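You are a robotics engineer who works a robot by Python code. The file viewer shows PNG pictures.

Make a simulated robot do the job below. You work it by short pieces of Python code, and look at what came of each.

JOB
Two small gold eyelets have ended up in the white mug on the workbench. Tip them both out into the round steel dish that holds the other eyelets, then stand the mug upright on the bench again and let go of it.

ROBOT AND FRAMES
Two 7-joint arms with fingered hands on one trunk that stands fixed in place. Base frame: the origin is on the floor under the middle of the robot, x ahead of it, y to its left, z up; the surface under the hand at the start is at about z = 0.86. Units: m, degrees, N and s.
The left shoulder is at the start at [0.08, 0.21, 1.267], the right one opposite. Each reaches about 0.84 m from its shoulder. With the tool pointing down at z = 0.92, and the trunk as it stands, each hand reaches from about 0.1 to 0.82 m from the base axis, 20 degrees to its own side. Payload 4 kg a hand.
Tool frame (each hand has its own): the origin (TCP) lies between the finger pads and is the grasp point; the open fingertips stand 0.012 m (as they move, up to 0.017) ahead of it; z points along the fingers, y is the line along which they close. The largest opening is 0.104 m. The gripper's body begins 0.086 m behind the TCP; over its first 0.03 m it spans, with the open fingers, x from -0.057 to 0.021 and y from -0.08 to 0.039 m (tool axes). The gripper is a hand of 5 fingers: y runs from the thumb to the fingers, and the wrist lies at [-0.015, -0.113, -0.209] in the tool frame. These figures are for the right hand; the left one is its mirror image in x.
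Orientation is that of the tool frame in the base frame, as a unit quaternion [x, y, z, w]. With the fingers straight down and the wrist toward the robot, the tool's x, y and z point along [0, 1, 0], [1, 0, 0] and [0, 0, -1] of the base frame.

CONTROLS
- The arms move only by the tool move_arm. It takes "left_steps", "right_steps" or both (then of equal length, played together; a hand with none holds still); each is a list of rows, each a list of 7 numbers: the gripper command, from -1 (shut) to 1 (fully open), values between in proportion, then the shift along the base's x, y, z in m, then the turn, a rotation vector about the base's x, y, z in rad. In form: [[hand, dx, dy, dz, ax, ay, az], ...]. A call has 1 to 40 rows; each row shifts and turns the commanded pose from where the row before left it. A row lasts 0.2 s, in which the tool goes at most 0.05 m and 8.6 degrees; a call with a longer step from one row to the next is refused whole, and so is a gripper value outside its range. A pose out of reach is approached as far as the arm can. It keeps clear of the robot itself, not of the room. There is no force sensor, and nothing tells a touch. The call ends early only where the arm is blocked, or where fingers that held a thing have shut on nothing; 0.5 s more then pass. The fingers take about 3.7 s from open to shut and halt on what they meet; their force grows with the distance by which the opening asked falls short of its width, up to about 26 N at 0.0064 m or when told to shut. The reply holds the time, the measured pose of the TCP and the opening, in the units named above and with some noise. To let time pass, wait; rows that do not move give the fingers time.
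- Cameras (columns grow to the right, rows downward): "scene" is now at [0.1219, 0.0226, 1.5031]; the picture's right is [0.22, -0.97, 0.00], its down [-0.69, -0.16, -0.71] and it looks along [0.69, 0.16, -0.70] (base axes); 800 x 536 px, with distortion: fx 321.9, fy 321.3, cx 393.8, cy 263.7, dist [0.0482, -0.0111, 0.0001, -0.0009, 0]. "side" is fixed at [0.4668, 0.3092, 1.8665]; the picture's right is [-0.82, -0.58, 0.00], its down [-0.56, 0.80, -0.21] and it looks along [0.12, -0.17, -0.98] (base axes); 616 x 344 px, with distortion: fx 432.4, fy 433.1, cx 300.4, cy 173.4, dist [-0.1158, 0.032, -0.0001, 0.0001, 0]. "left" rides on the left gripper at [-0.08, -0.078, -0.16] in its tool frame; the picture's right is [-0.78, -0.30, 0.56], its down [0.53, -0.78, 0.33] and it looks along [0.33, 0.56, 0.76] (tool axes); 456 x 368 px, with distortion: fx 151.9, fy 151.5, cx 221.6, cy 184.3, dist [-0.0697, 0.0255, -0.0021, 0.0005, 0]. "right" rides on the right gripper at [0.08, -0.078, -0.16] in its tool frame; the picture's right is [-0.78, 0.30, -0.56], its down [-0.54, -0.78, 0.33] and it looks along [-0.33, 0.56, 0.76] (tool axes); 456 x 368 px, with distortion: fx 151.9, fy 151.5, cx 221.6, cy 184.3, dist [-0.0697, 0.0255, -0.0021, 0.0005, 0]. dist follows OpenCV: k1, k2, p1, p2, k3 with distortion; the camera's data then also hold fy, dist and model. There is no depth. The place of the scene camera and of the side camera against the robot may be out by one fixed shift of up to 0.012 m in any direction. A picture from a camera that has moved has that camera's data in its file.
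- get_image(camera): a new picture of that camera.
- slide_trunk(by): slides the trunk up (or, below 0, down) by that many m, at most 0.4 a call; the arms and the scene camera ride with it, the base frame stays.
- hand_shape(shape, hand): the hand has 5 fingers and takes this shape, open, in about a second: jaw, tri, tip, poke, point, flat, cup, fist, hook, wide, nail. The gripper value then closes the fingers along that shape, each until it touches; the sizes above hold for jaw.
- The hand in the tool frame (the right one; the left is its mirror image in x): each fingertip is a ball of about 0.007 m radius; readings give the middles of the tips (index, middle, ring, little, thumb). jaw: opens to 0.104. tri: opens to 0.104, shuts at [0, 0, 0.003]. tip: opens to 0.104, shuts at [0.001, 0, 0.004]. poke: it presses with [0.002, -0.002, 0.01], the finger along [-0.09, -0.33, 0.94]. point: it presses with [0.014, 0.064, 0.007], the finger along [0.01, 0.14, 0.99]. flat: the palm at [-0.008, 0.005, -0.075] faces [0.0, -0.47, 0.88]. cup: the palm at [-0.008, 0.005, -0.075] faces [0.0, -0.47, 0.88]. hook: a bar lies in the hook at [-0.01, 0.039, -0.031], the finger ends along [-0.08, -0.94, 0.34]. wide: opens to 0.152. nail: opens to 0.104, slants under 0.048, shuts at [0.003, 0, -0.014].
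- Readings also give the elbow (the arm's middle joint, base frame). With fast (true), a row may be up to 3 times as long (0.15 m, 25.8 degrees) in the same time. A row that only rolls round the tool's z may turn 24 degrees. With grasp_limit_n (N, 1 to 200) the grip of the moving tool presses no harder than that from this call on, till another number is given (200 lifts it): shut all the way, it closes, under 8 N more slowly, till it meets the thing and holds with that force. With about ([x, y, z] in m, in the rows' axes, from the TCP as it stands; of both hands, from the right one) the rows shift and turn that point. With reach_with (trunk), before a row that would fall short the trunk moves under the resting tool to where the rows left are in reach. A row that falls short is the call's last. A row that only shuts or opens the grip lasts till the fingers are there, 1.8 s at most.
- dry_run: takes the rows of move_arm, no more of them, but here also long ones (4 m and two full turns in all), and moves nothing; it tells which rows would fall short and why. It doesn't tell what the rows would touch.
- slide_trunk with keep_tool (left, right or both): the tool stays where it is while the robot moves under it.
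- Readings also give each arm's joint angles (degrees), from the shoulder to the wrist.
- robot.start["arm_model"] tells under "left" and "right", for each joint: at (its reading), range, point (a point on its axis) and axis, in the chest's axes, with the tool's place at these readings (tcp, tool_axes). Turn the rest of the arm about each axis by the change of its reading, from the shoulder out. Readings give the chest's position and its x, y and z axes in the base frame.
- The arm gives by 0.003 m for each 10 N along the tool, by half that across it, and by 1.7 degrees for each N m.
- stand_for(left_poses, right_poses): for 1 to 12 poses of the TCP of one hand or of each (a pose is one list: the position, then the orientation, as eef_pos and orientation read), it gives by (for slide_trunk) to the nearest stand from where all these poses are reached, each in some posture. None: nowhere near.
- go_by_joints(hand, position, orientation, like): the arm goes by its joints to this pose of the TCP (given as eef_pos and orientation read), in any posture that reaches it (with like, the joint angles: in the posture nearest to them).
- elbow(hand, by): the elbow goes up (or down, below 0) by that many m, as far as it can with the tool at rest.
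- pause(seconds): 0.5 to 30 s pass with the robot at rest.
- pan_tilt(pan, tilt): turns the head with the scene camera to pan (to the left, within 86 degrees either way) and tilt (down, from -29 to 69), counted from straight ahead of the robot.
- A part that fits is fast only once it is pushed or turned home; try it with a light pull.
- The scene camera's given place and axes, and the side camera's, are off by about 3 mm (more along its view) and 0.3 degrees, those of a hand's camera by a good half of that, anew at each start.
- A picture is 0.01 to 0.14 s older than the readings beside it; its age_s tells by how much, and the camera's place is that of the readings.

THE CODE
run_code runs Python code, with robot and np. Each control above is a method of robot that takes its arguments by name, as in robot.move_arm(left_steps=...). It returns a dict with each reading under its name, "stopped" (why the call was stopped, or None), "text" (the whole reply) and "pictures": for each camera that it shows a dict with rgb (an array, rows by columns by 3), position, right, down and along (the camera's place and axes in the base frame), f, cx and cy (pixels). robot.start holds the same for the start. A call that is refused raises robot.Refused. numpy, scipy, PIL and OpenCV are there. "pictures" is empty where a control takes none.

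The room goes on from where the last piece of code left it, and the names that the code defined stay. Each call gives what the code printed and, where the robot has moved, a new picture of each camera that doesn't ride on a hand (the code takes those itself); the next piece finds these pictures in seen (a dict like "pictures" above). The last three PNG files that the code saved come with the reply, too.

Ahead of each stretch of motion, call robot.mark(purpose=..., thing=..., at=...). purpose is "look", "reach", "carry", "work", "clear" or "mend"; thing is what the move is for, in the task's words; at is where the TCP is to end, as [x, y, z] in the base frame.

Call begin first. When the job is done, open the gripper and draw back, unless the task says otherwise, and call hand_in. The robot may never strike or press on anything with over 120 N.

Request:
begin()

```text
The code runs in /workdir/runs/start0.
clock: 0.0
left_eef_pos: [0.3878, 0.4196, 1.228]
left_orientation: [0.707, 0.707, -0.001, -0.001]
left_grip_width: 0.1036
left_shape: jaw
left_fingertips: [[-0.0064, 0.058, 0.0026], [0.011, 0.0593, 0.0036], [0.0278, 0.0602, 0.0], [0.0432, 0.0571, -0.0191], [0.0005, -0.0589, 0.0021]]
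left_joint angles: [75.7, 75.2, -29.1, 103.7, 73.6, -115.4, 8.1]
left_elbow: [0.1405, 0.4904, 1.1734]
right_eef_pos: [0.5803, 0.0605, 1.1865]
right_orientation: [0.707, 0.707, 0.0, -0.001]
right_grip_width: 0.1039
right_shape: jaw
right_fingertips: [[0.0056, 0.0585, 0.0033], [-0.0104, 0.0594, 0.0044], [-0.0278, 0.0593, -0.0004], [-0.0434, 0.0564, -0.0188], [0.0, -0.0583, 0.0018]]
right_joint angles: [-14.5, 77.9, -34.4, 67.0, 15.0, -106.8, 41.9]
right_elbow: [0.3622, -0.1474, 1.1878]
trunk travel left (down, up): [-0.642, 0.198]
chest position: [0.0036, 0.0023, 1.2662]
chest axes: [[1.0, 0.0, -0.0026], [0.0, 1.0, -0.0016], [0.0026, 0.0016, 1.0]]
head pan, tilt: [12.9, 44.5]
at 0 s; pictures: scene, side
```

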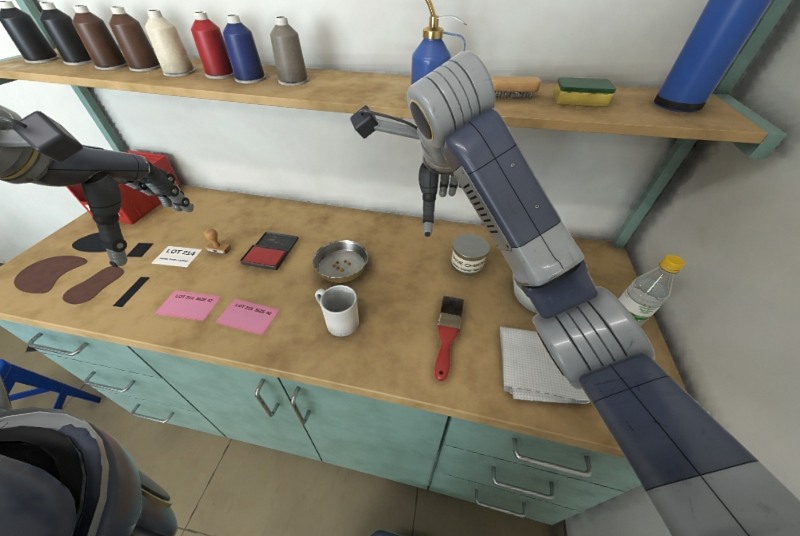

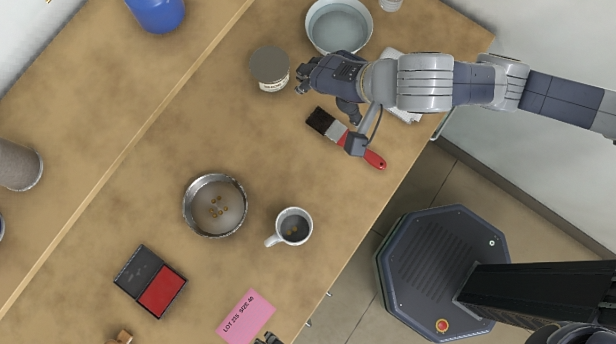

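```python
import numpy as np, cv2, json
from PIL import Image
s=robot.start
print({k:(v if k not in('pictures','text') else '...') for k,v in s.items()})
P=s['pictures']
for k,v in P.items(): print(k,{a:(b if a!='rgb' else b.shape) for a,b in v.items()})
def crop(p,x0,y0,x1,y1,sc,name):
    im=Image.fromarray(p['rgb'][y0:y1,x0:x1]).resize(((x1-x0)*sc,(y1-y0)*sc),Image.BICUBIC); im.save(name)
crop(P['scene'],290,225,400,345,8,'a.png')
crop(P['side'],170,160,330,260,7,'b.png')
```

```text
{'stopped': None, 'text': '...', 'clock': 0.0, 'left_eef_pos': [0.3878, 0.4196, 1.228], 'left_orientation': [0.707, 0.707, -0.001, -0.001], 'left_grip_width': 0.1036, 'left_shape': 'jaw', 'left_fingertips': [[-0.0064, 0.058, 0.0026], [0.011, 0.0593, 0.0036], [0.0278, 0.0602, 0.0], [0.0432, 0.0571, -0.0191], [0.0005, -0.0589, 0.0021]], 'left_joint angles': [75.7, 75.2, -29.1, 103.7, 73.6, -115.4, 8.1], 'left_elbow': [0.1405, 0.4904, 1.1734], 'right_eef_pos': [0.5803, 0.0605, 1.1865], 'right_orientation': [0.707, 0.707, 0.0, -0.001], 'right_grip_width': 0.1039, 'right_shape': 'jaw', 'right_fingertips': [[0.0056, 0.0585, 0.0033], [-0.0104, 0.0594, 0.0044], [-0.0278, 0.0593, -0.0004], [-0.0434, 0.0564, -0.0188], [0.0, -0.0583, 0.0018]], 'right_joint angles': [-14.5, 77.9, -34.4, 67.0, 15.0, -106.8, 41.9], 'right_elbow': [0.3622, -0.1474, 1.1878], 'trunk travel left (down, up)': [-0.642, 0.198], 'chest position': [0.0036, 0.0023, 1.2662], 'chest axes': [[1.0, 0.0, -0.0026], [0.0, 1.0, -0.0016], [0.0026, 0.0016, 1.0]], 'head pan, tilt': [12.9, 44.5], 'pictures': '...', 'arm_model': {'left': {'at': [75.7, 75.17, -29.1, 103.69, 73.65, -115.39, 8.11], 'range': [[-107.0, 107.0], [-66.0, 124.0], [-147.0, 147.0], [2.0, 147.0], [-164.0, 164.0], [-115.0, 115.0], [-172.0, 172.0]], 'point': [[0.0765, 0.2078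, 0.0706], [0.0767, 0.2079, 0.0006], [0.0983, 0.2923, -0.0222], [0.138, 0.4872, -0.0924], [0.1744, 0.4561, -0.0068], [0.2667, 0.4297, 0.1732], [0.3091, 0.4298, 0.1174]], 'axis': [[-0.0026, -0.0016, 1.0], [0.969, -0.2469, 0.0021], [-0.2394, -0.9372, 0.2538], [0.8172, -0.3356, -0.4686], [-0.4528, 0.1293, -0.8822], [-0.1122, -0.9898, -0.0875], [-0.6049, -0.0018, 0.7963]], 'slides': [False, False, False, False, False, False, False], 'tcp': [0.381, 0.4152, -0.0357], 'tool_axes': [[-0.0001, 1.0, 0.0022], [1.0, 0.0001, 0.0039], [0.0039, 0.0022, -1.0]]}, 'right': {'at': [-14.47, 77.87, -34.38, 66.97, 15.0, -106.75, 41.86], 'range': [[-107.0, 107.0], [-66.0, 124.0], [-147.0, 147.0], [2.0, 147.0], [-164.0, 164.0], [-115.0, 115.0], [-172.0, 172.0]], 'point': [[0.0765, -0.2122, 0.07], [0.0767, -0.2121, 0.0], [0.162, -0.1901, -0.0187], [0.3604, -0.1505, -0.0784], [0.3809, -0.0892, -0.0046], [0.4611, 0.0409, 0.1305], [0.5035, 0.0411, 0.0748]], 'axis': [[0.0026, 0.0016, -1.0], [0.2499, -0.9683, -0.0009], [0.9472, 0.2446, -0.2072], [0.3197, -0.7704, 0.5516], [0.3933, 0.6375, 0.6625], [0.5319, -0.7455, 0.4017], [0.6048, 0.0024, -0.7964]], 'slides': [False, False, False, False, False, False, False], 'tcp': [0.5754, 0.0565, -0.0783], 'tool_axes': [[-0.0005, 1.0, 0.0026], [1.0, 0.0005, 0.0037], [0.0037, 0.0026, -1.0]]}}}
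scene {'position': array([0.1219, 0.0226, 1.5031]), 'right': array([ 0.2228, -0.9749,  0.001 ]), 'down': array([-0.6852, -0.1574, -0.7111]), 'along': array([ 0.6934,  0.1578, -0.7031]), 'f': 321.9, 'cx': 393.8, 'cy': 263.7, 'fy': 321.3, 'dist': array([ 0.0482, -0.0111,  0.0001, -0.0009,  0.    ]), 'model': 'radial', 'age_s': 0.053, 'rgb': (536, 800, 3)}
right {'position': array([0.5038, 0.1404, 1.3475]), 'right': array([ 0.2991, -0.7761,  0.5552]), 'down': array([-0.7772, -0.5357, -0.3301]), 'along': array([ 0.5536, -0.3327, -0.7634]), 'f': 151.9, 'cx': 221.6, 'cy': 184.3, 'fy': 151.5, 'dist': array([-0.0697,  0.0255, -0.0021,  0.0005,  0.    ]), 'model': 'radial', 'age_s': 0.036, 'rgb': (368, 456, 3)}
left {'position': array([0.3117, 0.3389, 1.3879]), 'right': array([-0.2962, -0.7767, -0.5559]), 'down': array([-0.7779,  0.5339, -0.3314]), 'along': array([ 0.5542,  0.3343, -0.7623]), 'f': 151.9, 'cx': 221.6, 'cy': 184.3, 'fy': 151.5, 'dist': array([-0.0697,  0.0255, -0.0021,  0.0005,  0.    ]), 'model': 'radial', 'age_s': 0.028, 'rgb': (368, 456, 3)}
side {'position': array([0.4668, 0.3092, 1.8665]), 'right': array([-0.8162, -0.5777,  0.    ]), 'down': array([-0.5643,  0.7973, -0.2143]), 'along': array([ 0.1238, -0.1749, -0.9768]), 'f': 432.4, 'cx': 300.4, 'cy': 173.4, 'fy': 433.1, 'dist': array([-1.158e-01,  3.200e-02, -1.000e-04,  1.000e-04,  0.000e+00]), 'model': 'radial', 'age_s': 0.129, 'rgb': (344, 616, 3)}
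at 0 s; pictures: a.png, b.png
```

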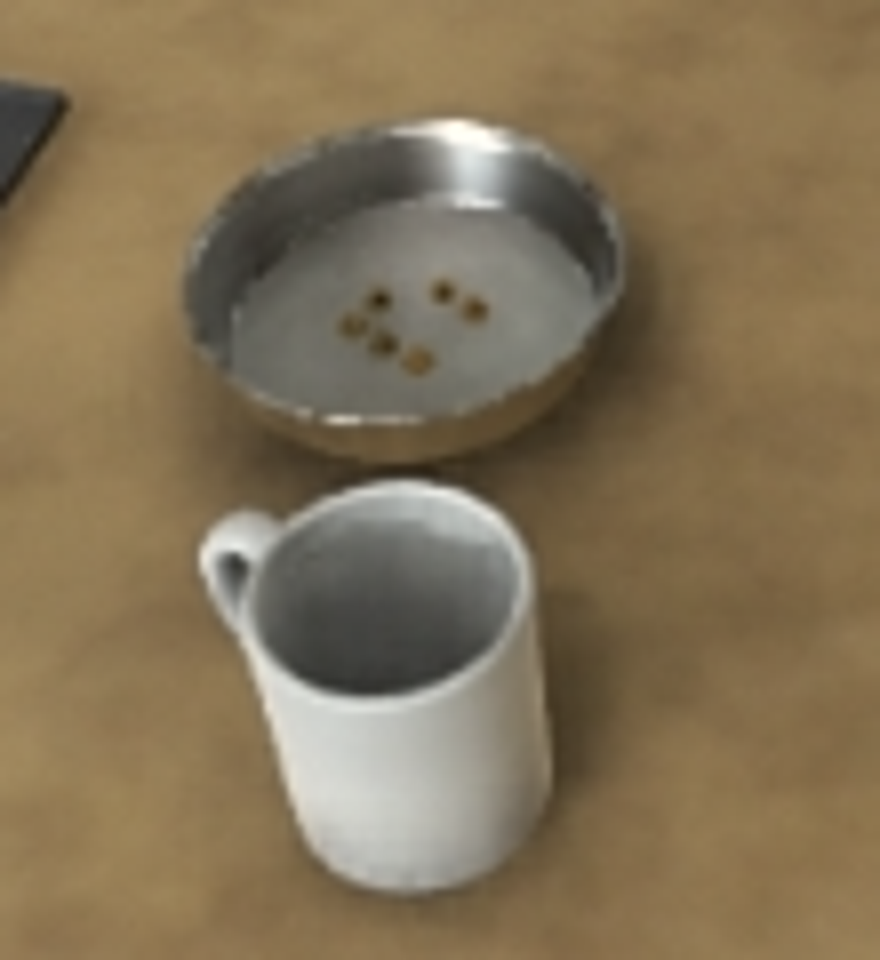

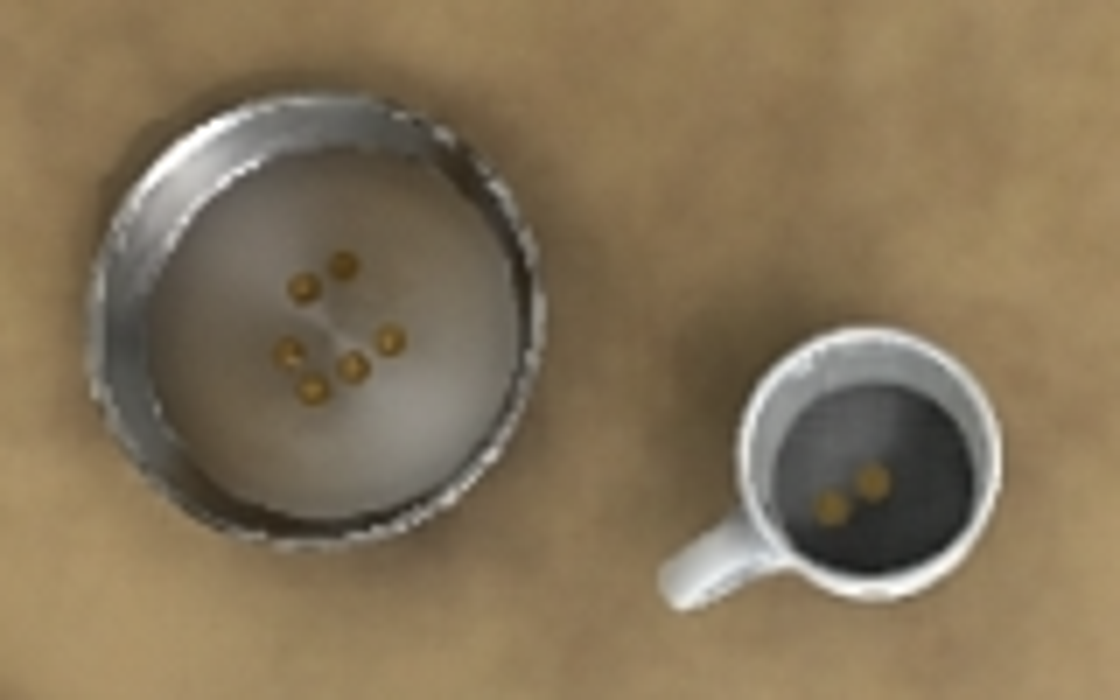

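```python
from scipy.optimize import least_squares
from scipy.spatial.transform import Rotation as Rot
def Kof(p): return np.array([[p['f'],0,p['cx']],[0,p['fy'],p['cy']],[0,0,1.]])
def Rof(p): return np.stack([p['right'],p['down'],p['along']],1)
def ray(p,u,v):
    n=cv2.undistortPointsIter(np.array([[[u,v]]],float),Kof(p),np.array(p['dist'],float),None,None,(cv2.TERM_CRITERIA_COUNT|cv2.TERM_CRITERIA_EPS,100,1e-9))[0,0]
    d=Rof(p)@np.array([n[0],n[1],1]); return np.array(p['position']),d/np.linalg.norm(d)
def onz(p,u,v,z):
    o,d=ray(p,u,v); return o+d*(z-o[2])/d[2]
def proj(p,X):
    X=np.atleast_2d(X); c=(X-p['position'])@Rof(p)
    return cv2.projectPoints(c.astype(float),np.zeros(3),np.zeros(3),Kof(p),np.array(p['dist'],float))[0][:,0]
def tri(obs):
    A=np.zeros((3,3));b=np.zeros(3);rs=[]
    for p,u,v in obs:
        o,d=ray(p,u,v);M=np.eye(3)-np.outer(d,d);A+=M;b+=M@o;rs.append((o,M))
    X=np.linalg.solve(A,b);return X,[np.linalg.norm(M@(X-o)) for o,M in rs]
def cs(pts,x0,y0,sc): return [((u+.5)/sc-.5+x0,(v+.5)/sc-.5+y0) for u,v in pts]
sc_e=cs([(379,299),(443,291),(475,310),(353,325),(384,343),(418,360)],290,225,8)
sd_e=cs([(289,354),(304,288),(343,265),(313,388),(352,367),(390,340)],170,160,7)
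for a,b in zip(sc_e,sd_e): print(tri([(P['scene'],*a),(P['side'],*b)]))
def fitc(obs,x0):
    def r(x):
        return [np.linalg.norm(onz(p,u,v,x[2])[:2]-x[:2])-x[3] for p,pts in obs for u,v in pts]
    s=least_squares(r,x0);return s.x,np.abs(s.fun).max()
m_sc=cs([(400,480),(470,494),(520,540),(532,585),(510,640),(450,690),(370,708),(300,695),(255,655),(243,610),(270,540),(330,497)],290,225,8)
m_sd=cs([(868,325),(960,362),(1003,460),(965,557),(870,601),(737,460),(775,365)],170,160,7)
print('mug',fitc([(P['scene'],m_sc),(P['side'],m_sd)],[.5,.25,.95,.04]))
d_sc=cs([(440,119),(540,145),(605,200),(625,260),(595,335),(500,398),(370,425),(280,410),(205,360),(183,295),(215,215),(300,148)],290,225,8)
d_sd=cs([(320,91),(470,150),(546,310),(480,480),(320,552),(150,480),(87,330),(150,165)],170,160,7)
print('dish',fitc([(P['scene'],d_sc),(P['side'],d_sd)],[.65,.3,.9,.07]))
for k in('left','right'): Image.fromarray(P[k]['rgb']).resize((1368,1104),Image.BICUBIC).save(k+'.png')
Image.fromarray(P['scene']['rgb']).resize((1600,1072),Image.BICUBIC).save('scene.png')
```

```text
(array([0.71283123, 0.32130182, 0.87373442]), [np.float64(0.0016313203270608648), np.float64(0.0016313203270609416)])
(array([0.72223498, 0.30101225, 0.87322078]), [np.float64(0.0014441734816164062), np.float64(0.0014441734816165598)])
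(array([0.71639711, 0.2873127 , 0.87252724]), [np.float64(0.0013650057393062441), np.float64(0.001365005739306266)])
(array([0.6994771 , 0.32578808, 0.87298354]), [np.float64(0.0014372589938587282), np.float64(0.0014372589938588434)])
(array([0.69320991, 0.31246608, 0.87319716]), [np.float64(0.0016818326008119868), np.float64(0.0016818326008118285)])
(array([0.68815841, 0.29815865, 0.87327988]), [np.float64(0.0014160421556090033), np.float64(0.0014160421556090304)])
mug (array([0.530503  , 0.24225021, 0.95358146, 0.03978153]), np.float64(0.005419874903668097))
dish (array([0.70687674, 0.30623834, 0.89963444, 0.07451235]), np.float64(0.003021526950808373))
at 0 s; pictures: left.png, right.png, scene.png
```

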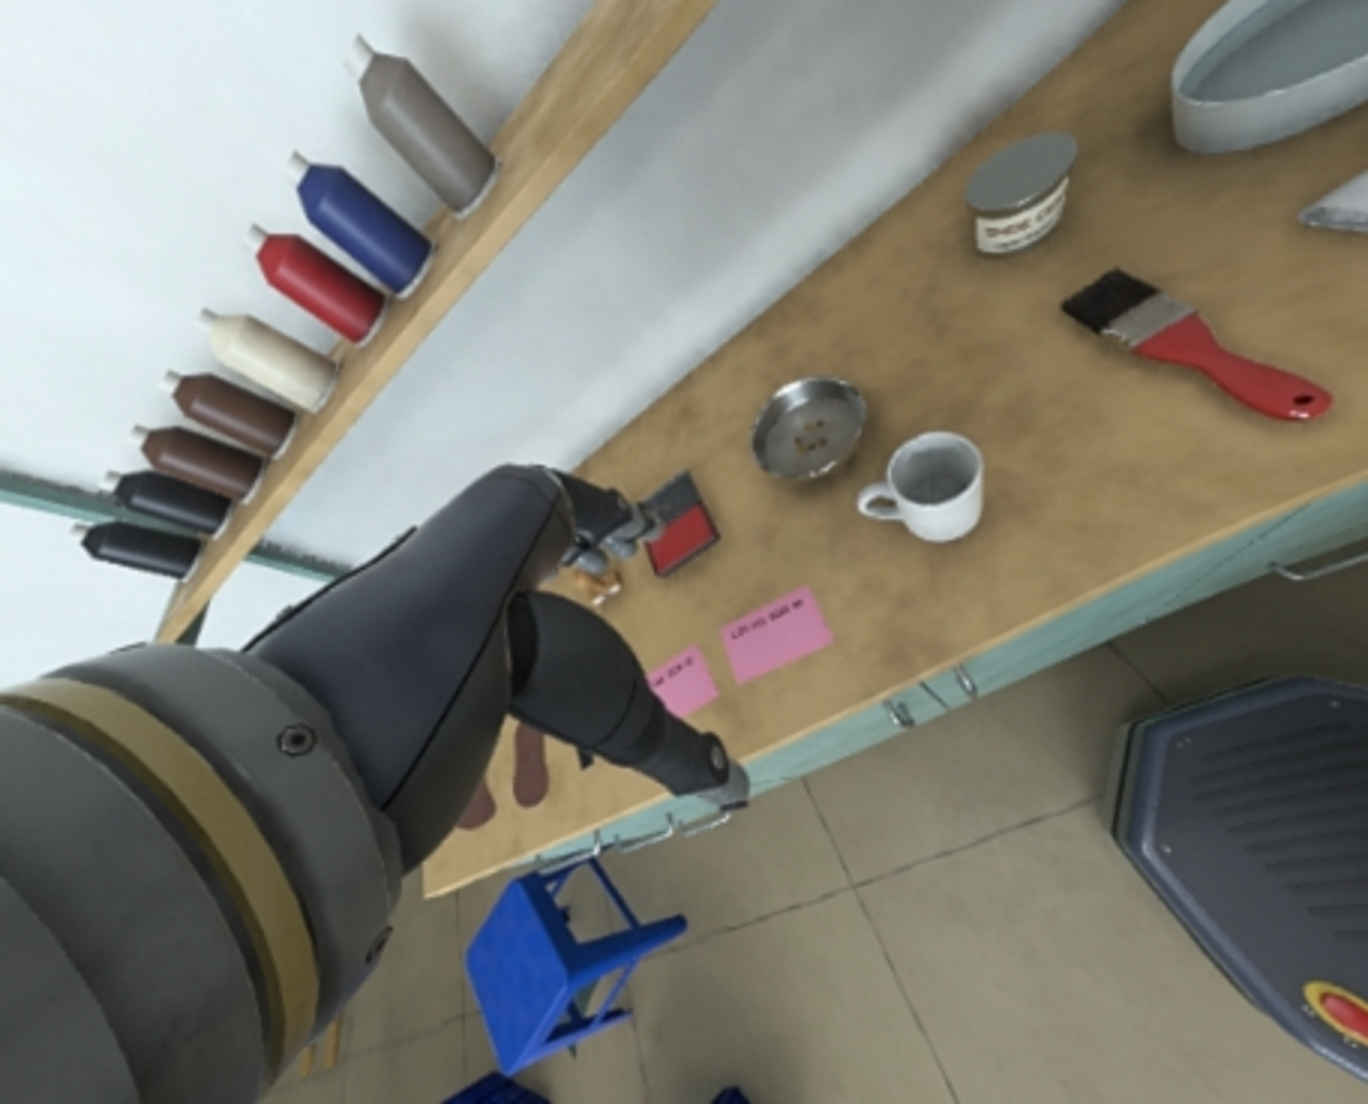

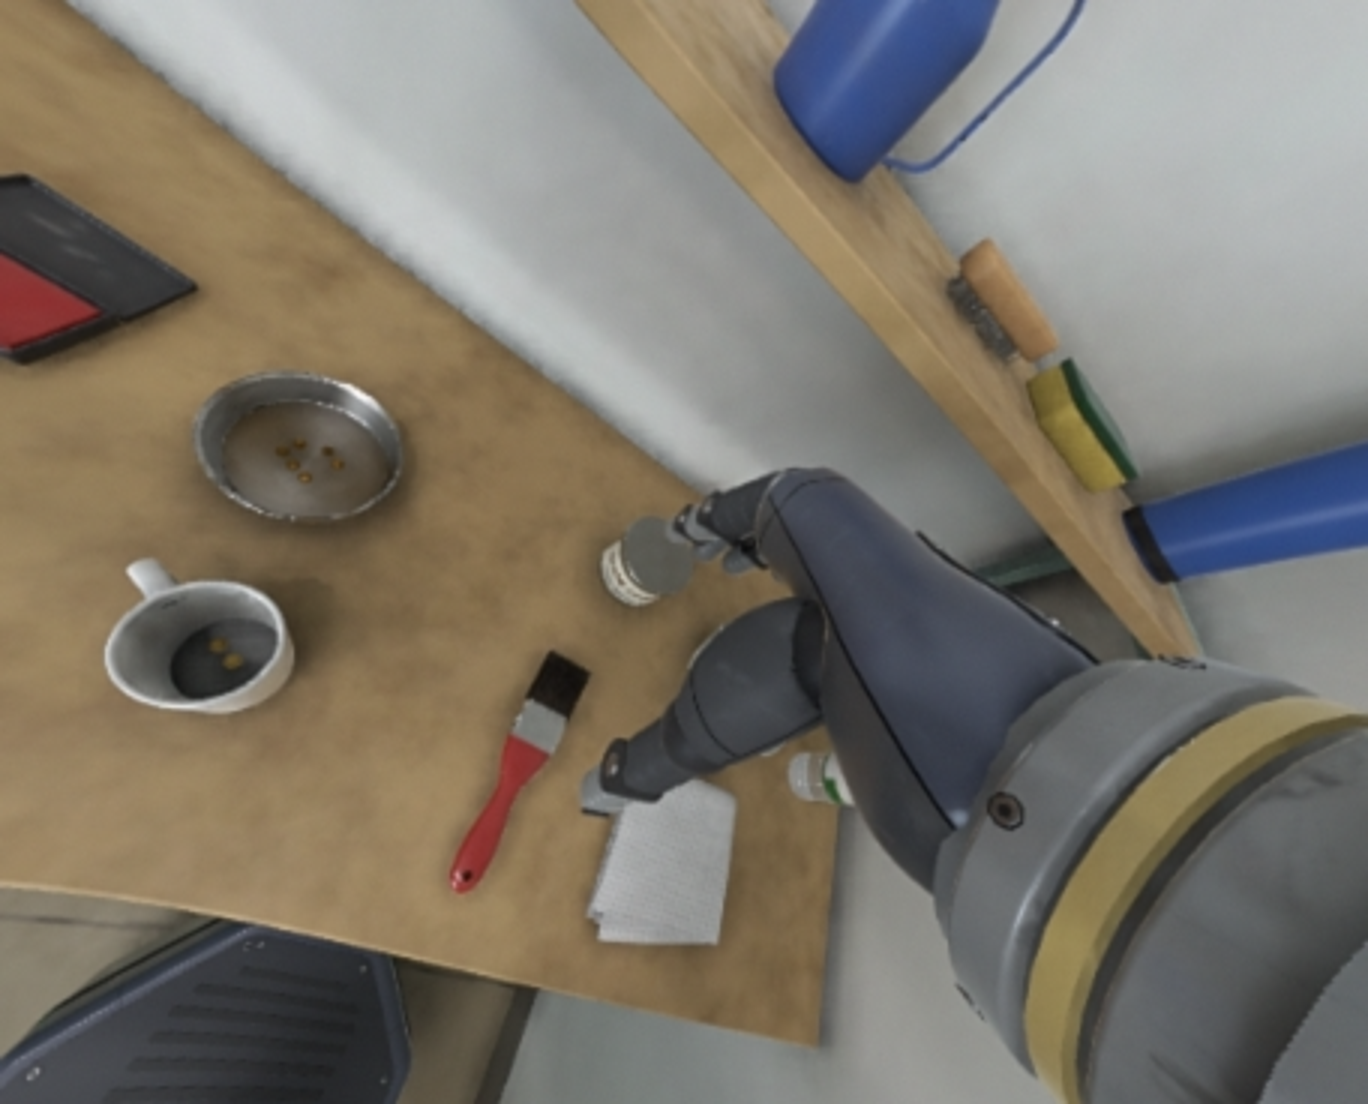

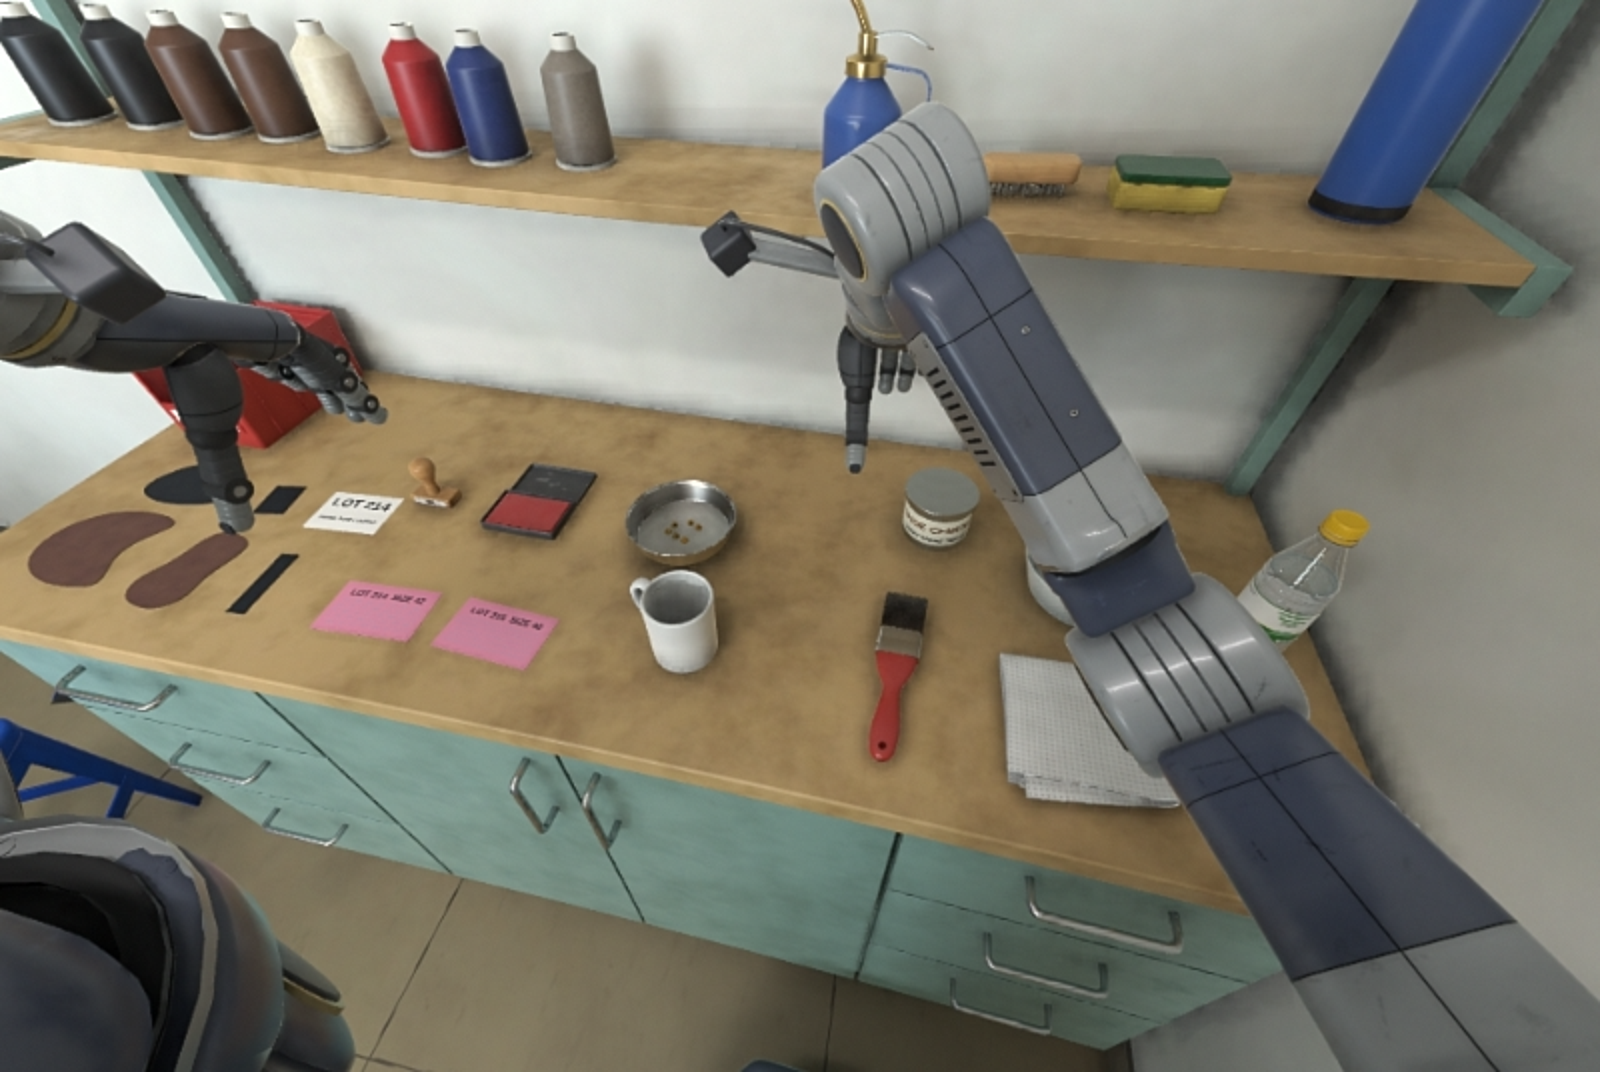

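```python
crop(P['left'],240,115,340,190,12,'a.png')
crop(P['right'],25,115,145,245,9,'b.png')
```

```text
at 0 s; pictures: a.png, b.png
```

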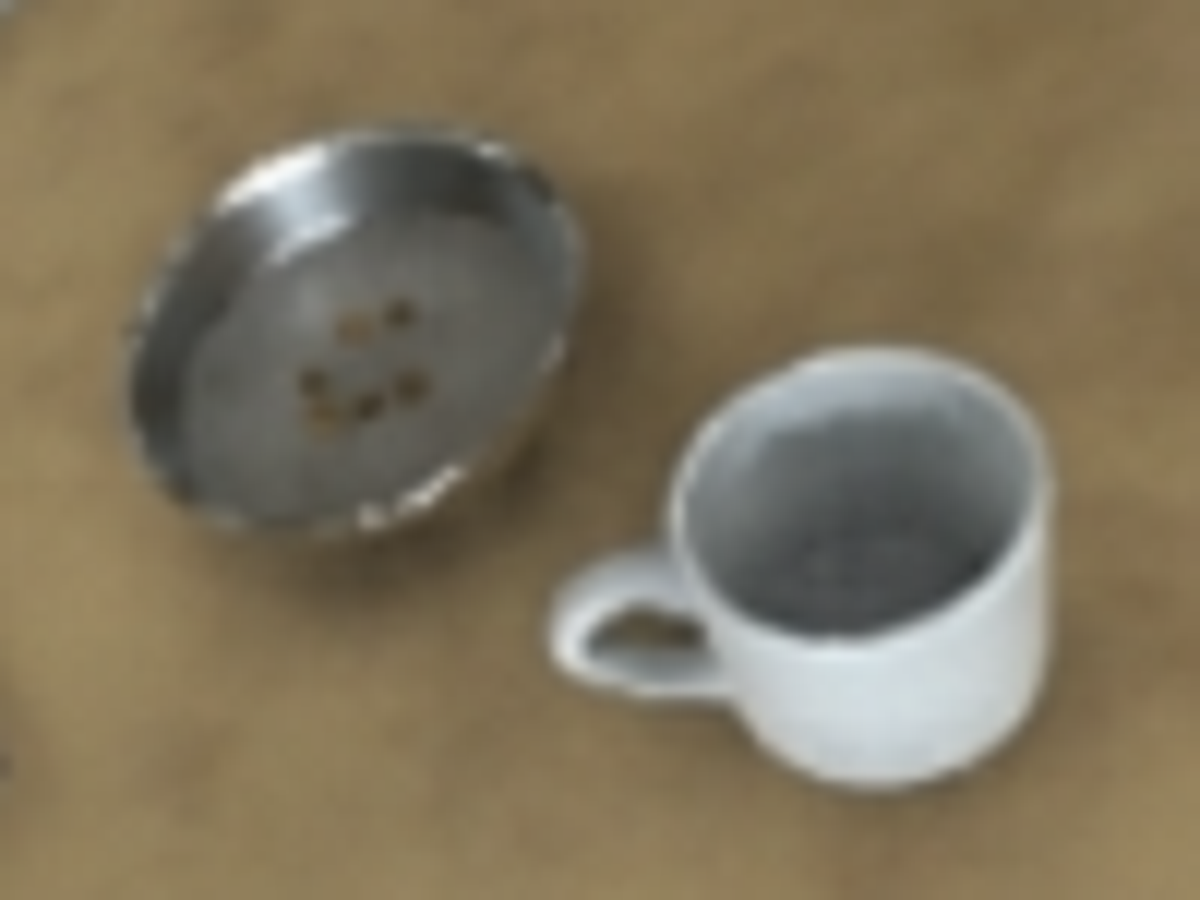

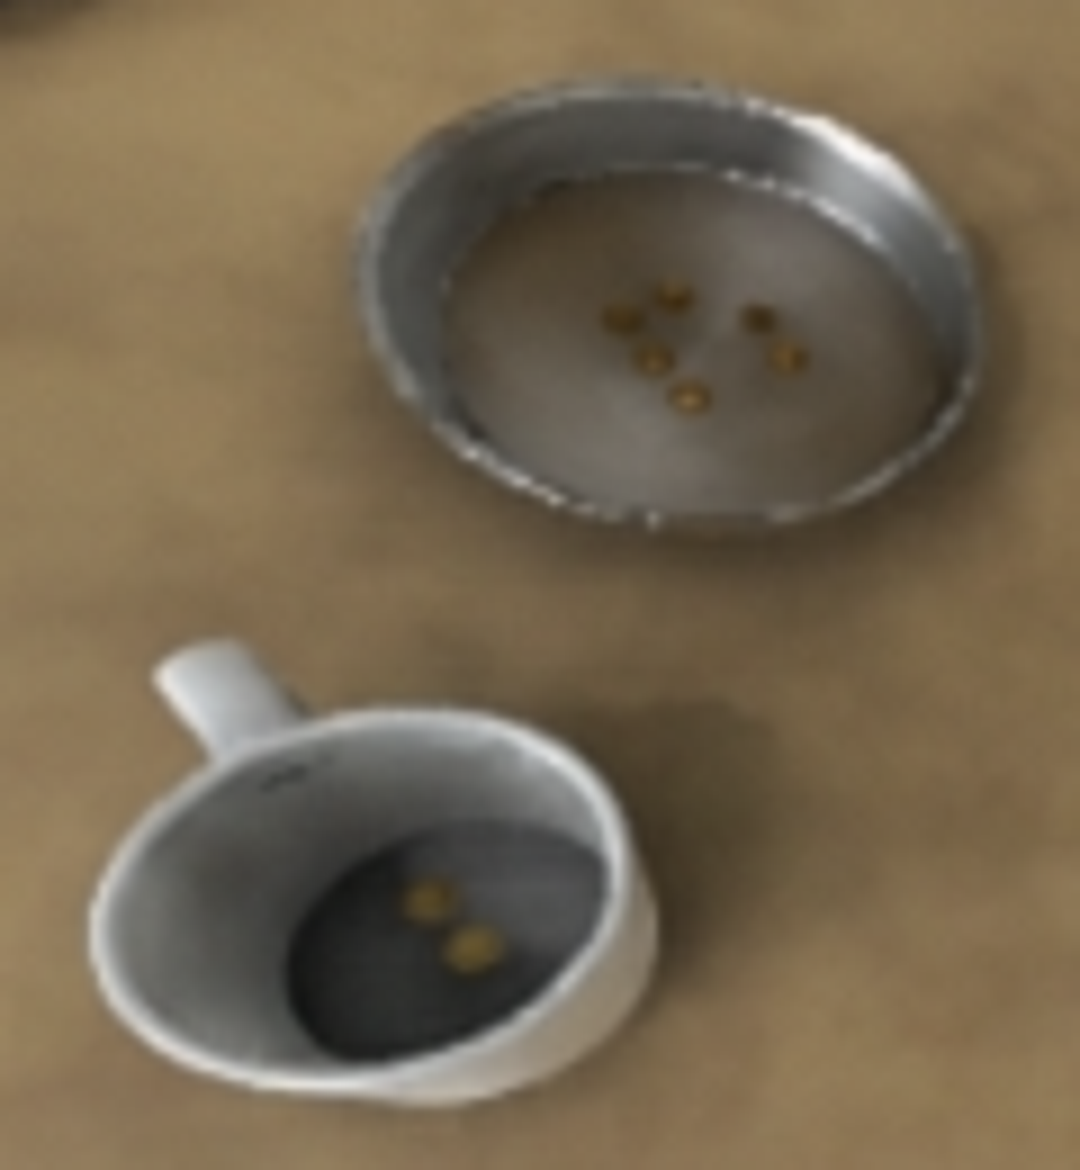

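```python
l_e=cs([(313,383),(356,326),(399,315),(326,414),(369,405),(411,385)],240,115,12)
r_e=cs([(674,296),(759,318),(787,357),(624,319),(654,358),(689,398)],25,115,9)
for a,b,c,d in zip(l_e,r_e,sc_e,sd_e):
    X,e=tri([(P['left'],*a),(P['right'],*b)]);Y,_=tri([(P['scene'],*c),(P['side'],*d)]);print(X.round(4),np.round(e,4),(X-Y).round(4))
m_l=cs([(870,345),(970,365),(1035,425),(1050,490),(1020,570),(940,640),(840,660),(750,640),(690,585),(667,515),(695,435),(770,372)],240,115,12)
m_r=cs([(420,706),(530,728),(605,785),(632,870),(605,960),(530,1025),(430,1075),(330,1095),(220,1075),(125,1015),(90,930),(130,845),(310,722)],25,115,9)
print('mug hand',fitc([(P['left'],m_l),(P['right'],m_r)],[.5,.25,.95,.04]))
d_l=cs([(410,122),(520,160),(582,260),(550,370),(450,490),(300,538),(180,505),(125,390),(165,265),(270,160)],240,115,12)
d_r=cs([(630,78),(820,115),(935,205),(983,330),(940,440),(790,522),(650,527),(470,462),(385,370),(357,270),(400,175),(500,105)],25,115,9)
print('dish hand',fitc([(P['left'],d_l),(P['right'],d_r)],[.65,.3,.9,.07]))
for z in (.945,.95,.955,.96):
  for nm,pts in (('scene',m_sc),('side',m_sd),('left',m_l),('right',m_r)):
    Q=np.array([onz(P[nm],u,v,z) for u,v in pts]); s_=least_squares(lambda x:np.linalg.norm(Q[:,:2]-x[:2],axis=1)-x[2],[.5,.25,.04]);print(z,nm,s_.x.round(4),np.abs(s_.fun).max().round(4))
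# mug eyelets
for a,b in zip(cs([(430,902),(473,948)],25,115,9),cs([(831,509),(873,483)],170,160,7)): print(tri([(P['right'],*a),(P['side'],*b)]))
# brush hole, card corners
print('hole',tri([(P['left'],*cs([(1303,399)],0,0,3)[0]),(P['right'],*cs([(466,876)],0,0,3)[0])]),tri([(P['scene'],440.5,372),(P['side'],381.5,164.5)]))
for a,b in zip(cs([(809,587),(834,639),(739,685),(720,628)],0,0,3),cs([(559,619),(524,670),(432,647),(471,597)],0,0,2)): print('card',tri([(P['left'],*a),(P['scene'],*b)]))
print('handle',onz(P['side'],*cs([(668,592)],170,160,7)[0],.92))
# shelf front edge
for u,v in [(252,2),(100,190),(2,330)]: print('shelf side',[onz(P['side'],u,v,z).round(3) for z in (1.15,1.2,1.25)])
for u,v in [(200,87),(350,104),(600,126)]: print('shelf scene',[onz(P['scene'],u,v,z).round(3) for z in (1.15,1.2,1.25)])
for u,v in [(100,335),(300,375),(550,430)]: print('edge',onz(P['scene'],u,v,.865).round(3))
for u,v in [(200,188),(400,215)]: print('back',onz(P['scene'],u,v,.865).round(3))
for n,(u,v),z in [('tin',(270,62),.93),('bowl',(339,24),.93),('brush1',(312,116),.87),('brush2',(384,166),.87),('pad',(187,281),.88),('pad',(143,244),.88)]: print(n,onz(P['side'],u,v,z).round(3))
```

```text
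[0.705  0.3223 0.8877] [0.001 0.001] [-0.0079  0.001   0.014 ]
[0.7126 0.3012 0.8896] [0.001 0.001] [-0.0096  0.0002  0.0164]
[0.7073 0.2885 0.8878] [0.0012 0.0012] [-0.0091  0.0011  0.0153]
[0.6886 0.3248 0.8916] [0.0009 0.0009] [-0.0109 -0.001   0.0186]
[0.6837 0.3126 0.8891] [0.0007 0.0007] [-0.0095  0.0001  0.0159]
[0.6787 0.2985 0.8906] [0.0016 0.0016] [-0.0094  0.0003  0.0173]
mug hand (array([0.52530551, 0.2437292 , 0.96618257, 0.03949452]), np.float64(0.0018895510454911418))
dish hand (array([0.699112  , 0.30691131, 0.91271396, 0.07367927]), np.float64(0.003287335588777543))
0.945 scene [0.5379 0.2441 0.04  ] 0.0008
0.945 side [0.5296 0.2449 0.0412] 0.0009
0.945 left [0.537  0.2398 0.0418] 0.0015
0.945 right [0.5257 0.2486 0.0413] 0.0012
0.95 scene [0.5342 0.2421 0.0396] 0.0008
0.95 side [0.5293 0.2453 0.0409] 0.0009
0.95 left [0.5344 0.2409 0.0413] 0.0015
0.95 right [0.5254 0.2472 0.0408] 0.0012
0.955 scene [0.5305 0.2401 0.0393] 0.0008
0.955 side [0.5289 0.2456 0.0407] 0.0009
0.955 left [0.5319 0.242  0.0408] 0.0015
0.955 right [0.5251 0.2459 0.0403] 0.0012
0.96 scene [0.5268 0.2381 0.0389] 0.0008
0.96 side [0.5286 0.246  0.0405] 0.0009
0.96 left [0.5294 0.2431 0.0403] 0.0015
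0.96 right [0.5248 0.2446 0.0398] 0.0011
(array([0.5329564 , 0.25973772, 0.87410296]), [np.float64(0.0027166877805566633), np.float64(0.0027166877805567128)])
(array([0.52691589, 0.24492342, 0.87514147]), [np.float64(0.0024182643226179357), np.float64(0.002418264322617995)])
hole (array([0.44719764, 0.0064106 , 0.892068  ]), [np.float64(0.0013643029236505928), np.float64(0.001364302923650633)]) (array([0.44946512, 0.00147488, 0.87840198]), [np.float64(0.0028901844303110026), np.float64(0.0028901844303109692)])
card (array([0.53584773, 0.40846869, 0.85787632]), [np.float64(0.002143967535097053), np.float64(0.0021439675350971793)])
card (array([0.46419923, 0.41421746, 0.85460166]), [np.float64(0.00030804203365471174), np.float64(0.00030804203365465026)])
card (array([0.4748033 , 0.54736937, 0.84152165]), [np.float64(0.0022970482741872644), np.float64(0.0022970482741873376)])
card (array([0.55149521, 0.53960706, 0.84865681]), [np.float64(0.0006772942128152005), np.float64(0.0006772942128155429)])
handle [0.55878915 0.31231318 0.92      ]
shelf side [array([ 0.825, -0.037,  1.15 ]), array([ 0.8  , -0.013,  1.2  ]), array([0.775, 0.011, 1.25 ])]
shelf side [array([0.823, 0.404, 1.15 ]), array([0.798, 0.398, 1.2  ]), array([0.773, 0.391, 1.25 ])]
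shelf side [array([0.81 , 0.688, 1.15 ]), array([0.786, 0.661, 1.2  ]), array([0.762, 0.635, 1.25 ])]
shelf scene [array([1.139, 0.912, 1.15 ]), array([0.995, 0.786, 1.2  ]), array([0.851, 0.66 , 1.25 ])]
shelf scene [array([1.12 , 0.388, 1.15 ]), array([0.978, 0.336, 1.2  ]), array([0.837, 0.284, 1.25 ])]
shelf scene [array([ 1.1  , -0.316,  1.15 ]), array([ 0.962, -0.268,  1.2  ]), array([ 0.823, -0.22 ,  1.25 ])]
edge [0.383 0.756 0.865]
edge [0.387 0.282 0.865]
edge [ 0.393 -0.209  0.865]
back [0.974 0.934 0.865]
back [0.981 0.197 0.865]
tin [ 0.8   -0.037  0.93 ]
bowl [ 0.724 -0.217  0.93 ]
brush1 [ 0.653 -0.002  0.87 ]
brush2 [0.441 0.001 0.87 ]
pad [0.657 0.482 0.88 ]
pad [0.791 0.477 0.88 ]
at 0 s; pictures: none, as the robot has not moved
```

```python
AM=s['arm_model'];CP=np.array(s['chest position']);CA=np.array(s['chest axes']).T
def fk(h,q,dz=0):
    m=AM[h];R=np.eye(3);t=np.zeros(3);pts=[]
    for i in range(7):
        p=np.array(m['point'][i]);a=np.array(m['axis'][i]);a=a/np.linalg.norm(a)
        pts.append(R@p+t)
        Ri=Rot.from_rotvec(a*np.radians(q[i]-m['at'][i])).as_matrix()
        t=R@(p-Ri@p)+t;R=R@Ri
    T=R@np.array(m['tcp'])+t;A=R@np.array(m['tool_axes']).T
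    o=CP+[0,0,dz]
    return CA@T+o,CA@A,np.array(pts)@CA.T+o
print(fk('left',s['left_joint angles'])[:2])
def ik(h,p,R,q0,dz=0,w=1e-4):
    rg=np.array(AM[h]['range']);q0=np.clip(q0,rg[:,0]+.5,rg[:,1]-.5)
    def r(q):
        T,A,_=fk(h,q,dz);return np.r_[(T-p)*5,Rot.from_matrix(A@R.T).as_rotvec(),w*(q-q0)]
    o=least_squares(r,q0,bounds=(rg[:,0],rg[:,1]));return o.x,np.linalg.norm(o.fun[:6])
def side_R(h,phi,pitch,roll=0):
    ph,pi=np.radians([phi,pitch]);z=np.array([np.cos(ph)*np.cos(pi),np.sin(ph)*np.cos(pi),-np.sin(pi)])
    up=np.array([0,0,1.]);x=up-z*(z@up);x/=np.linalg.norm(x)
    if h=='left':x=-x
    return np.stack([x,np.cross(z,x),z],1)@Rot.from_euler('z',roll,degrees=True).as_matrix()
MUG=np.array([.528,.244]);DISH=np.array([.704,.307])
def cur(h,r): return np.array(r[h+'_eef_pos']),Rot.from_quat(r[h+'_orientation']).as_matrix()
for h,phis in (('left',(5,15,25,35)),('right',(50,66,85))):
  for phi in phis:
    for pitch in (15,25):
        R=side_R(h,phi,pitch);p=np.r_[MUG,.93]
        q,e=ik(h,p,R,np.array(s[h+'_joint angles']))
        p0,R0=cur(h,s)
        d=robot.dry_run(**{h+'_steps':[[1,*(p-p0),*Rot.from_matrix(R@R0.T).as_rotvec()]]})
        print(h,phi,pitch,q.round(0),round(e,4),fk(h,q)[2][[3,5]].round(3).tolist(),'|',d['text'][:400])
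```

```text
(array([0.38449952, 0.41761633, 1.22897901]), array([[-6.57149495e-04,  1.00000975e+00,  1.42618598e-03],
       [ 1.00000192e+00,  6.67363213e-04,  1.77242915e-03],
       [ 1.77186995e-03,  1.42714175e-03, -1.00001210e+00]]))
left 5 15 [ 34.  -3. -52.  89. -81. -61. 168.] 0.0004 [[0.047, 0.207, 0.967], [0.333, 0.113, 0.97]] | every row is in reach
left fingertips at the last pose, as now bent (base frame): [[0.526, 0.3, 0.936], [0.522, 0.301, 0.919], [0.514, 0.301, 0.904], [0.492, 0.296, 0.894], [0.533, 0.184, 0.93]]
left 5 25 [ 76.  -2. -94.  93. -69. -66. 151.] 0.0009 [[0.059, 0.205, 0.966], [0.342, 0.114, 1.005]] | every row is in reach
left fingertips at the last pose, as now bent (base frame): [[0.526, 0.301, 0.935], [0.52, 0.301, 0.919], [0.509, 0.301, 0.906], [0.486, 0.296, 0.9], [0.533, 0.184, 0.93]]
left 15 15 [  97.  -11. -112.   82.  -89.  -68.  170.] 0.0004 [[0.068, 0.16, 0.97], [0.358, 0.081, 0.97]] | every row is in reach
left fingertips at the last pose, as now bent (base frame): [[0.515, 0.299, 0.936], [0.512, 0.3, 0.919], [0.504, 0.298, 0.904], [0.483, 0.29, 0.894], [0.544, 0.186, 0.93]]
left 15 25 [ 101.  -14. -113.   87.  -81.  -69.  154.] 0.0003 [[0.075, 0.142, 0.973], [0.368, 0.084, 1.005]] | every row is in reach
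left fingertips at the last pose, as now bent (base frame): [[0.516, 0.3, 0.935], [0.51, 0.299, 0.919], [0.499, 0.297, 0.906], [0.477, 0.288, 0.9], [0.543, 0.186, 0.93]]
left 25 15 [ 107.  -21. -115.   75.  -98.  -73.  172.] 0.0198 [[0.092, 0.109, 0.983], [0.388, 0.056, 0.975]] | every row is in reach
left fingertips at the last pose, as now bent (base frame): [[0.506, 0.297, 0.936], [0.502, 0.296, 0.919], [0.494, 0.294, 0.904], [0.475, 0.281, 0.894], [0.553, 0.19, 0.93]]
left 25 25 [ 107.  -26. -111.   79.  -94.  -72.  159.] 0.0005 [[0.099, 0.086, 0.993], [0.398, 0.058, 1.005]] | every row is in reach
left fingertips at the last pose, as now bent (base frame): [[0.506, 0.297, 0.935], [0.5, 0.295, 0.919], [0.49, 0.292, 0.906], [0.47, 0.279, 0.9], [0.553, 0.19, 0.93]]
left 35 15 [ 107.  -32. -104.   72. -108.  -73.  172.] 0.0979 [[0.108, 0.055, 1.01], [0.407, 0.042, 0.989]] | left hand would fall short: row 1 (row 1: joint 1, 7 at its end (1 is at the shoulder); short by 0.015 m and 5.0 degrees; another posture of the arm reaches the last pose; with reach_with the robot looks for a place from which the rows are in reach)
left fingertips at the last pose, as now bent (base frame): [[0.497, 0.292, 0.936], [0.493, 0.291, 0.919], [0.486, 0.287, 0.904], [0.469, 0.272, 0.894
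left 35 25 [ 107.  -45.  -90.   73. -119.  -65.  169.] 0.0522 [[0.123, 0.002, 1.053], [0.417, 0.041, 1.006]] | every row is in reach
left fingertips at the last pose, as now bent (base frame): [[0.497, 0.293, 0.935], [0.491, 0.29, 0.919], [0.482, 0.285, 0.906], [0.465, 0.269, 0.9], [0.562, 0.195, 0.93]]
right 50 15 [-54.  30.  -7.  51. -78. -47. 172.] 0.0023 [[0.161, -0.101, 0.998], [0.309, 0.159, 0.97]] | every row is in reach
right fingertips at the last pose, as now bent (base frame): [[0.575, 0.209, 0.935], [0.574, 0.205, 0.918], [0.568, 0.199, 0.903], [0.553, 0.183, 0.893], [0.484, 0.282, 0.929]]
right 50 25 [-32.  40. -55.  55. -40. -63. 163.] 0.0002 [[0.246, -0.125, 1.03], [0.315, 0.167, 1.005]] | every row is in reach
right fingertips at the last pose, as now bent (base frame): [[0.576, 0.209, 0.934], [0.572, 0.204, 0.918], [0.565, 0.196, 0.904], [0.549, 0.179, 0.899], [0.484, 0.282, 0.929]]
right 66 15 [-20.  32. -55.  59. -58. -37. 172.] 0.0004 [[0.225, -0.174, 1.005], [0.341, 0.102, 0.97]] | every row is in reach
right fingertips at the last pose, as now bent (base frame): [[0.583, 0.223, 0.935], [0.582, 0.219, 0.918], [0.579, 0.212, 0.903], [0.568, 0.192, 0.893], [0.475, 0.268, 0.929]]
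right 66 25 [-27.  31. -40.  63. -42. -39. 143.] 0.0003 [[0.21, -0.158, 1.0], [0.345, 0.111, 1.005]] | every row is in reach
right fingertips at the last pose, as now bent (base frame): [[0.583, 0.224, 0.934], [0.581, 0.218, 0.918], [0.577, 0.208, 0.904], [0.566, 0.187, 0.899], [0.475, 0.268, 0.929]]
right 85 15 [-26.  26. -23.  58.  32.  -5.  59.] 0.0001 [[0.188, -0.167, 0.989], [0.397, 0.049, 0.97]] | every row is in reach
right fingertips at the last pose, as now bent (base frame): [[0.586, 0.242, 0.935], [0.587, 0.238, 0.918], [0.586, 0.23, 0.903], [0.582, 0.208, 0.893], [0.469, 0.25, 0.929]]
right 85 25 [-31.  27. -16.  63.   9. -19.  72.] 0.0001 [[0.186, -0.154, 0.99], [0.398, 0.059, 1.005]] | every row is in reach
right fingertips at the last pose, as now bent (base frame): [[0.586, 0.243, 0.934], [0.587, 0.236, 0.918], [0.586, 0.226, 0.904], [0.582, 0.202, 0.899], [0.469, 0.25, 0.929]]
at 0 s; pictures: scene, side
```

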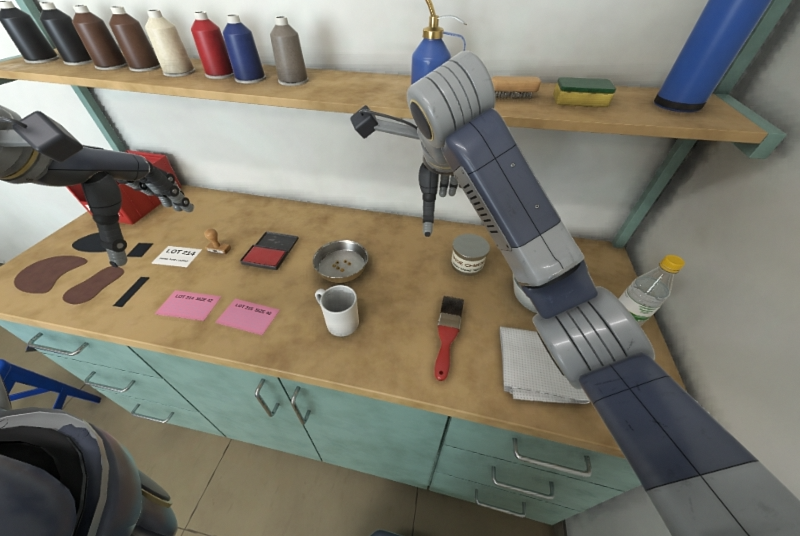

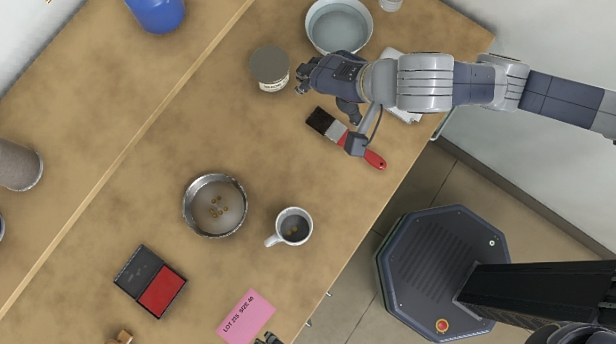

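```python
print(d.keys())
def nulls(h,p,R,dz=0,n=60):
    rng=np.random.default_rng(0);rg=np.array(AM[h]['range']);out=[]
    for i in range(n):
        q,e=ik(h,p,R,rng.uniform(rg[:,0],rg[:,1]),dz,w=1e-5)
        if e<2e-3: out.append((q,fk(h,q,dz)[2][3]))
    out.sort(key=lambda a:(a[0][5]>0,a[1][2]))
    for q,e in out: print(q.round(0),e.round(3))
Rg=side_R('left',20,25)
nulls('left',np.r_[MUG,.93],Rg)
```

```text
dict_keys(['stopped', 'text', 'every row is in reach', 'right fingertips at the last pose, as now bent (base frame)', 'pictures'])
[-53.  12.  34.  83. -76. -80. 158.] [0.1   0.166 0.97 ]
[  7.  13. -39.  83. -62. -92. 162.] [0.13  0.229 0.97 ]
[ 107.  -18. -118.   83.  -85.  -73.  156.] [0.088 0.124 0.978]
[ 24.  18. -63.  83. -54. -98. 166.] [0.152 0.262 0.979]
[ 102.  -23. -107.   83.  -90.  -68.  156.] [0.084 0.099 0.987]
[ 101.  -23. -106.   83.  -91.  -67.  156.] [0.083 0.095 0.989]
[ 101.  -24. -104.   83.  -92.  -66.  156.] [0.083 0.091 0.99 ]
[  31.   27.  -80.   83.  -42. -105.  172.] [0.184 0.296 0.997]
[  31.   27.  -80.   83.  -42. -105.  172.] [0.184 0.296 0.997]
[ -82.   34.   90.   83. -105.  -56.  158.] [0.084 0.04  1.019]
[ -82.   38.   94.   83. -110.  -52.  159.] [0.087 0.022 1.032]
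[  31.   44. -100.   83.  -17. -114. -172.] [0.252 0.337 1.054]
[ 100.  -48.  -77.   83. -124.  -44.  165.] [ 0.101 -0.014  1.067]
[  29.   51. -106.   83.   -7. -115. -165.] [0.277 0.342 1.081]
[ -77.   54.  110.   83. -138.  -39.  172.] [ 0.116 -0.035  1.097]
[ -77.   54.  110.   83. -138.  -39.  172.] [ 0.116 -0.035  1.097]
[ -72.   64.  119.   83. -163.  -33. -172.] [ 0.148 -0.056  1.144]
[ -72.   65.  120.   83. -164.  -33. -171.] [ 0.149 -0.057  1.146]
[ -52.   85.  147.   83.  129.  -42. -128.] [ 0.255 -0.035  1.256]
[ -52.   85.  147.   83.  128.  -42. -127.] [ 0.256 -0.034  1.257]
[ -52.   85.  147.   83.  128.  -42. -127.] [ 0.256 -0.034  1.257]
[ -52.   85.  147.   83.  128.  -42. -127.] [ 0.256 -0.033  1.257]
[ -52.   85.  147.   83.  128.  -42. -127.] [ 0.256 -0.033  1.257]
[ -52.   85.  147.   83.  128.  -42. -127.] [ 0.256 -0.033  1.257]
[ -52.   85.  147.   83.  128.  -42. -127.] [ 0.256 -0.033  1.257]
[   2.   85. -147.   83.   56.  -97. -125.] [0.38  0.234 1.257]
[-19.  11.  -7.  83. 111.  87. -20.] [0.114 0.201 0.968]
[ -4.  11. -24.  83. 114.  90. -19.] [0.122 0.215 0.968]
[ 17.  15. -52.  83. 122.  95. -16.] [0.14  0.245 0.974]
[-67.  15.  52.  83.  99.  76. -23.] [0.092 0.142 0.974]
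[ 32.  29. -83.  83. 141. 106.  -6.] [0.193 0.303 1.003]
[ 98. -40. -84.  83.  68.  51. -20.] [0.089 0.015 1.038]
[ 99. -43. -82.  83.  64.  49. -19.] [0.092 0.005 1.047]
[-81.  45. 101.  83.  60.  46. -17.] [ 0.096 -0.005  1.057]
[  31.   45. -101.   83.  164.  114.    9.] [0.255 0.337 1.057]
[100. -46. -79.  83.  59.  46. -16.] [ 0.097 -0.007  1.059]
[-75.  59. 114.  83.  32.  36.  -1.] [ 0.13  -0.047  1.118]
[106. -62. -63.  83.  24.  34.   3.] [ 0.139 -0.052  1.131]
[107. -62. -63.  83.  22.  34.   5.] [ 0.142 -0.054  1.136]
[107. -63. -62.  83.  22.  34.   5.] [ 0.142 -0.054  1.136]
[107. -63. -62.  83.  22.  34.   5.] [ 0.142 -0.054  1.137]
[107. -63. -62.  83.  21.  34.   5.] [ 0.143 -0.054  1.137]
[107. -63. -62.  83.  21.  34.   5.] [ 0.143 -0.054  1.137]
[  23.   64. -119.   83. -164.  114.   31.] [0.326 0.331 1.143]
[  23.   64. -119.   83. -164.  114.   31.] [0.326 0.331 1.143]
[  23.   64. -119.   83. -164.  114.   31.] [0.326 0.331 1.143]
[-71.  66. 121.  83.  11.  33.  12.] [ 0.156 -0.059  1.155]
[-67.  72. 127.  83.  -7.  33.  24.] [ 0.18  -0.061  1.183]
[-52.  85. 147.  83. -52.  42.  53.] [ 0.256 -0.034  1.257]
[-52.  85. 147.  83. -52.  42.  53.] [ 0.256 -0.034  1.257]
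[-52.  85. 147.  83. -52.  42.  53.] [ 0.256 -0.034  1.257]
[   2.   85. -147.   83. -124.   97.   55.] [0.38  0.234 1.257]
at 0 s; pictures: none, as the robot has not moved
```

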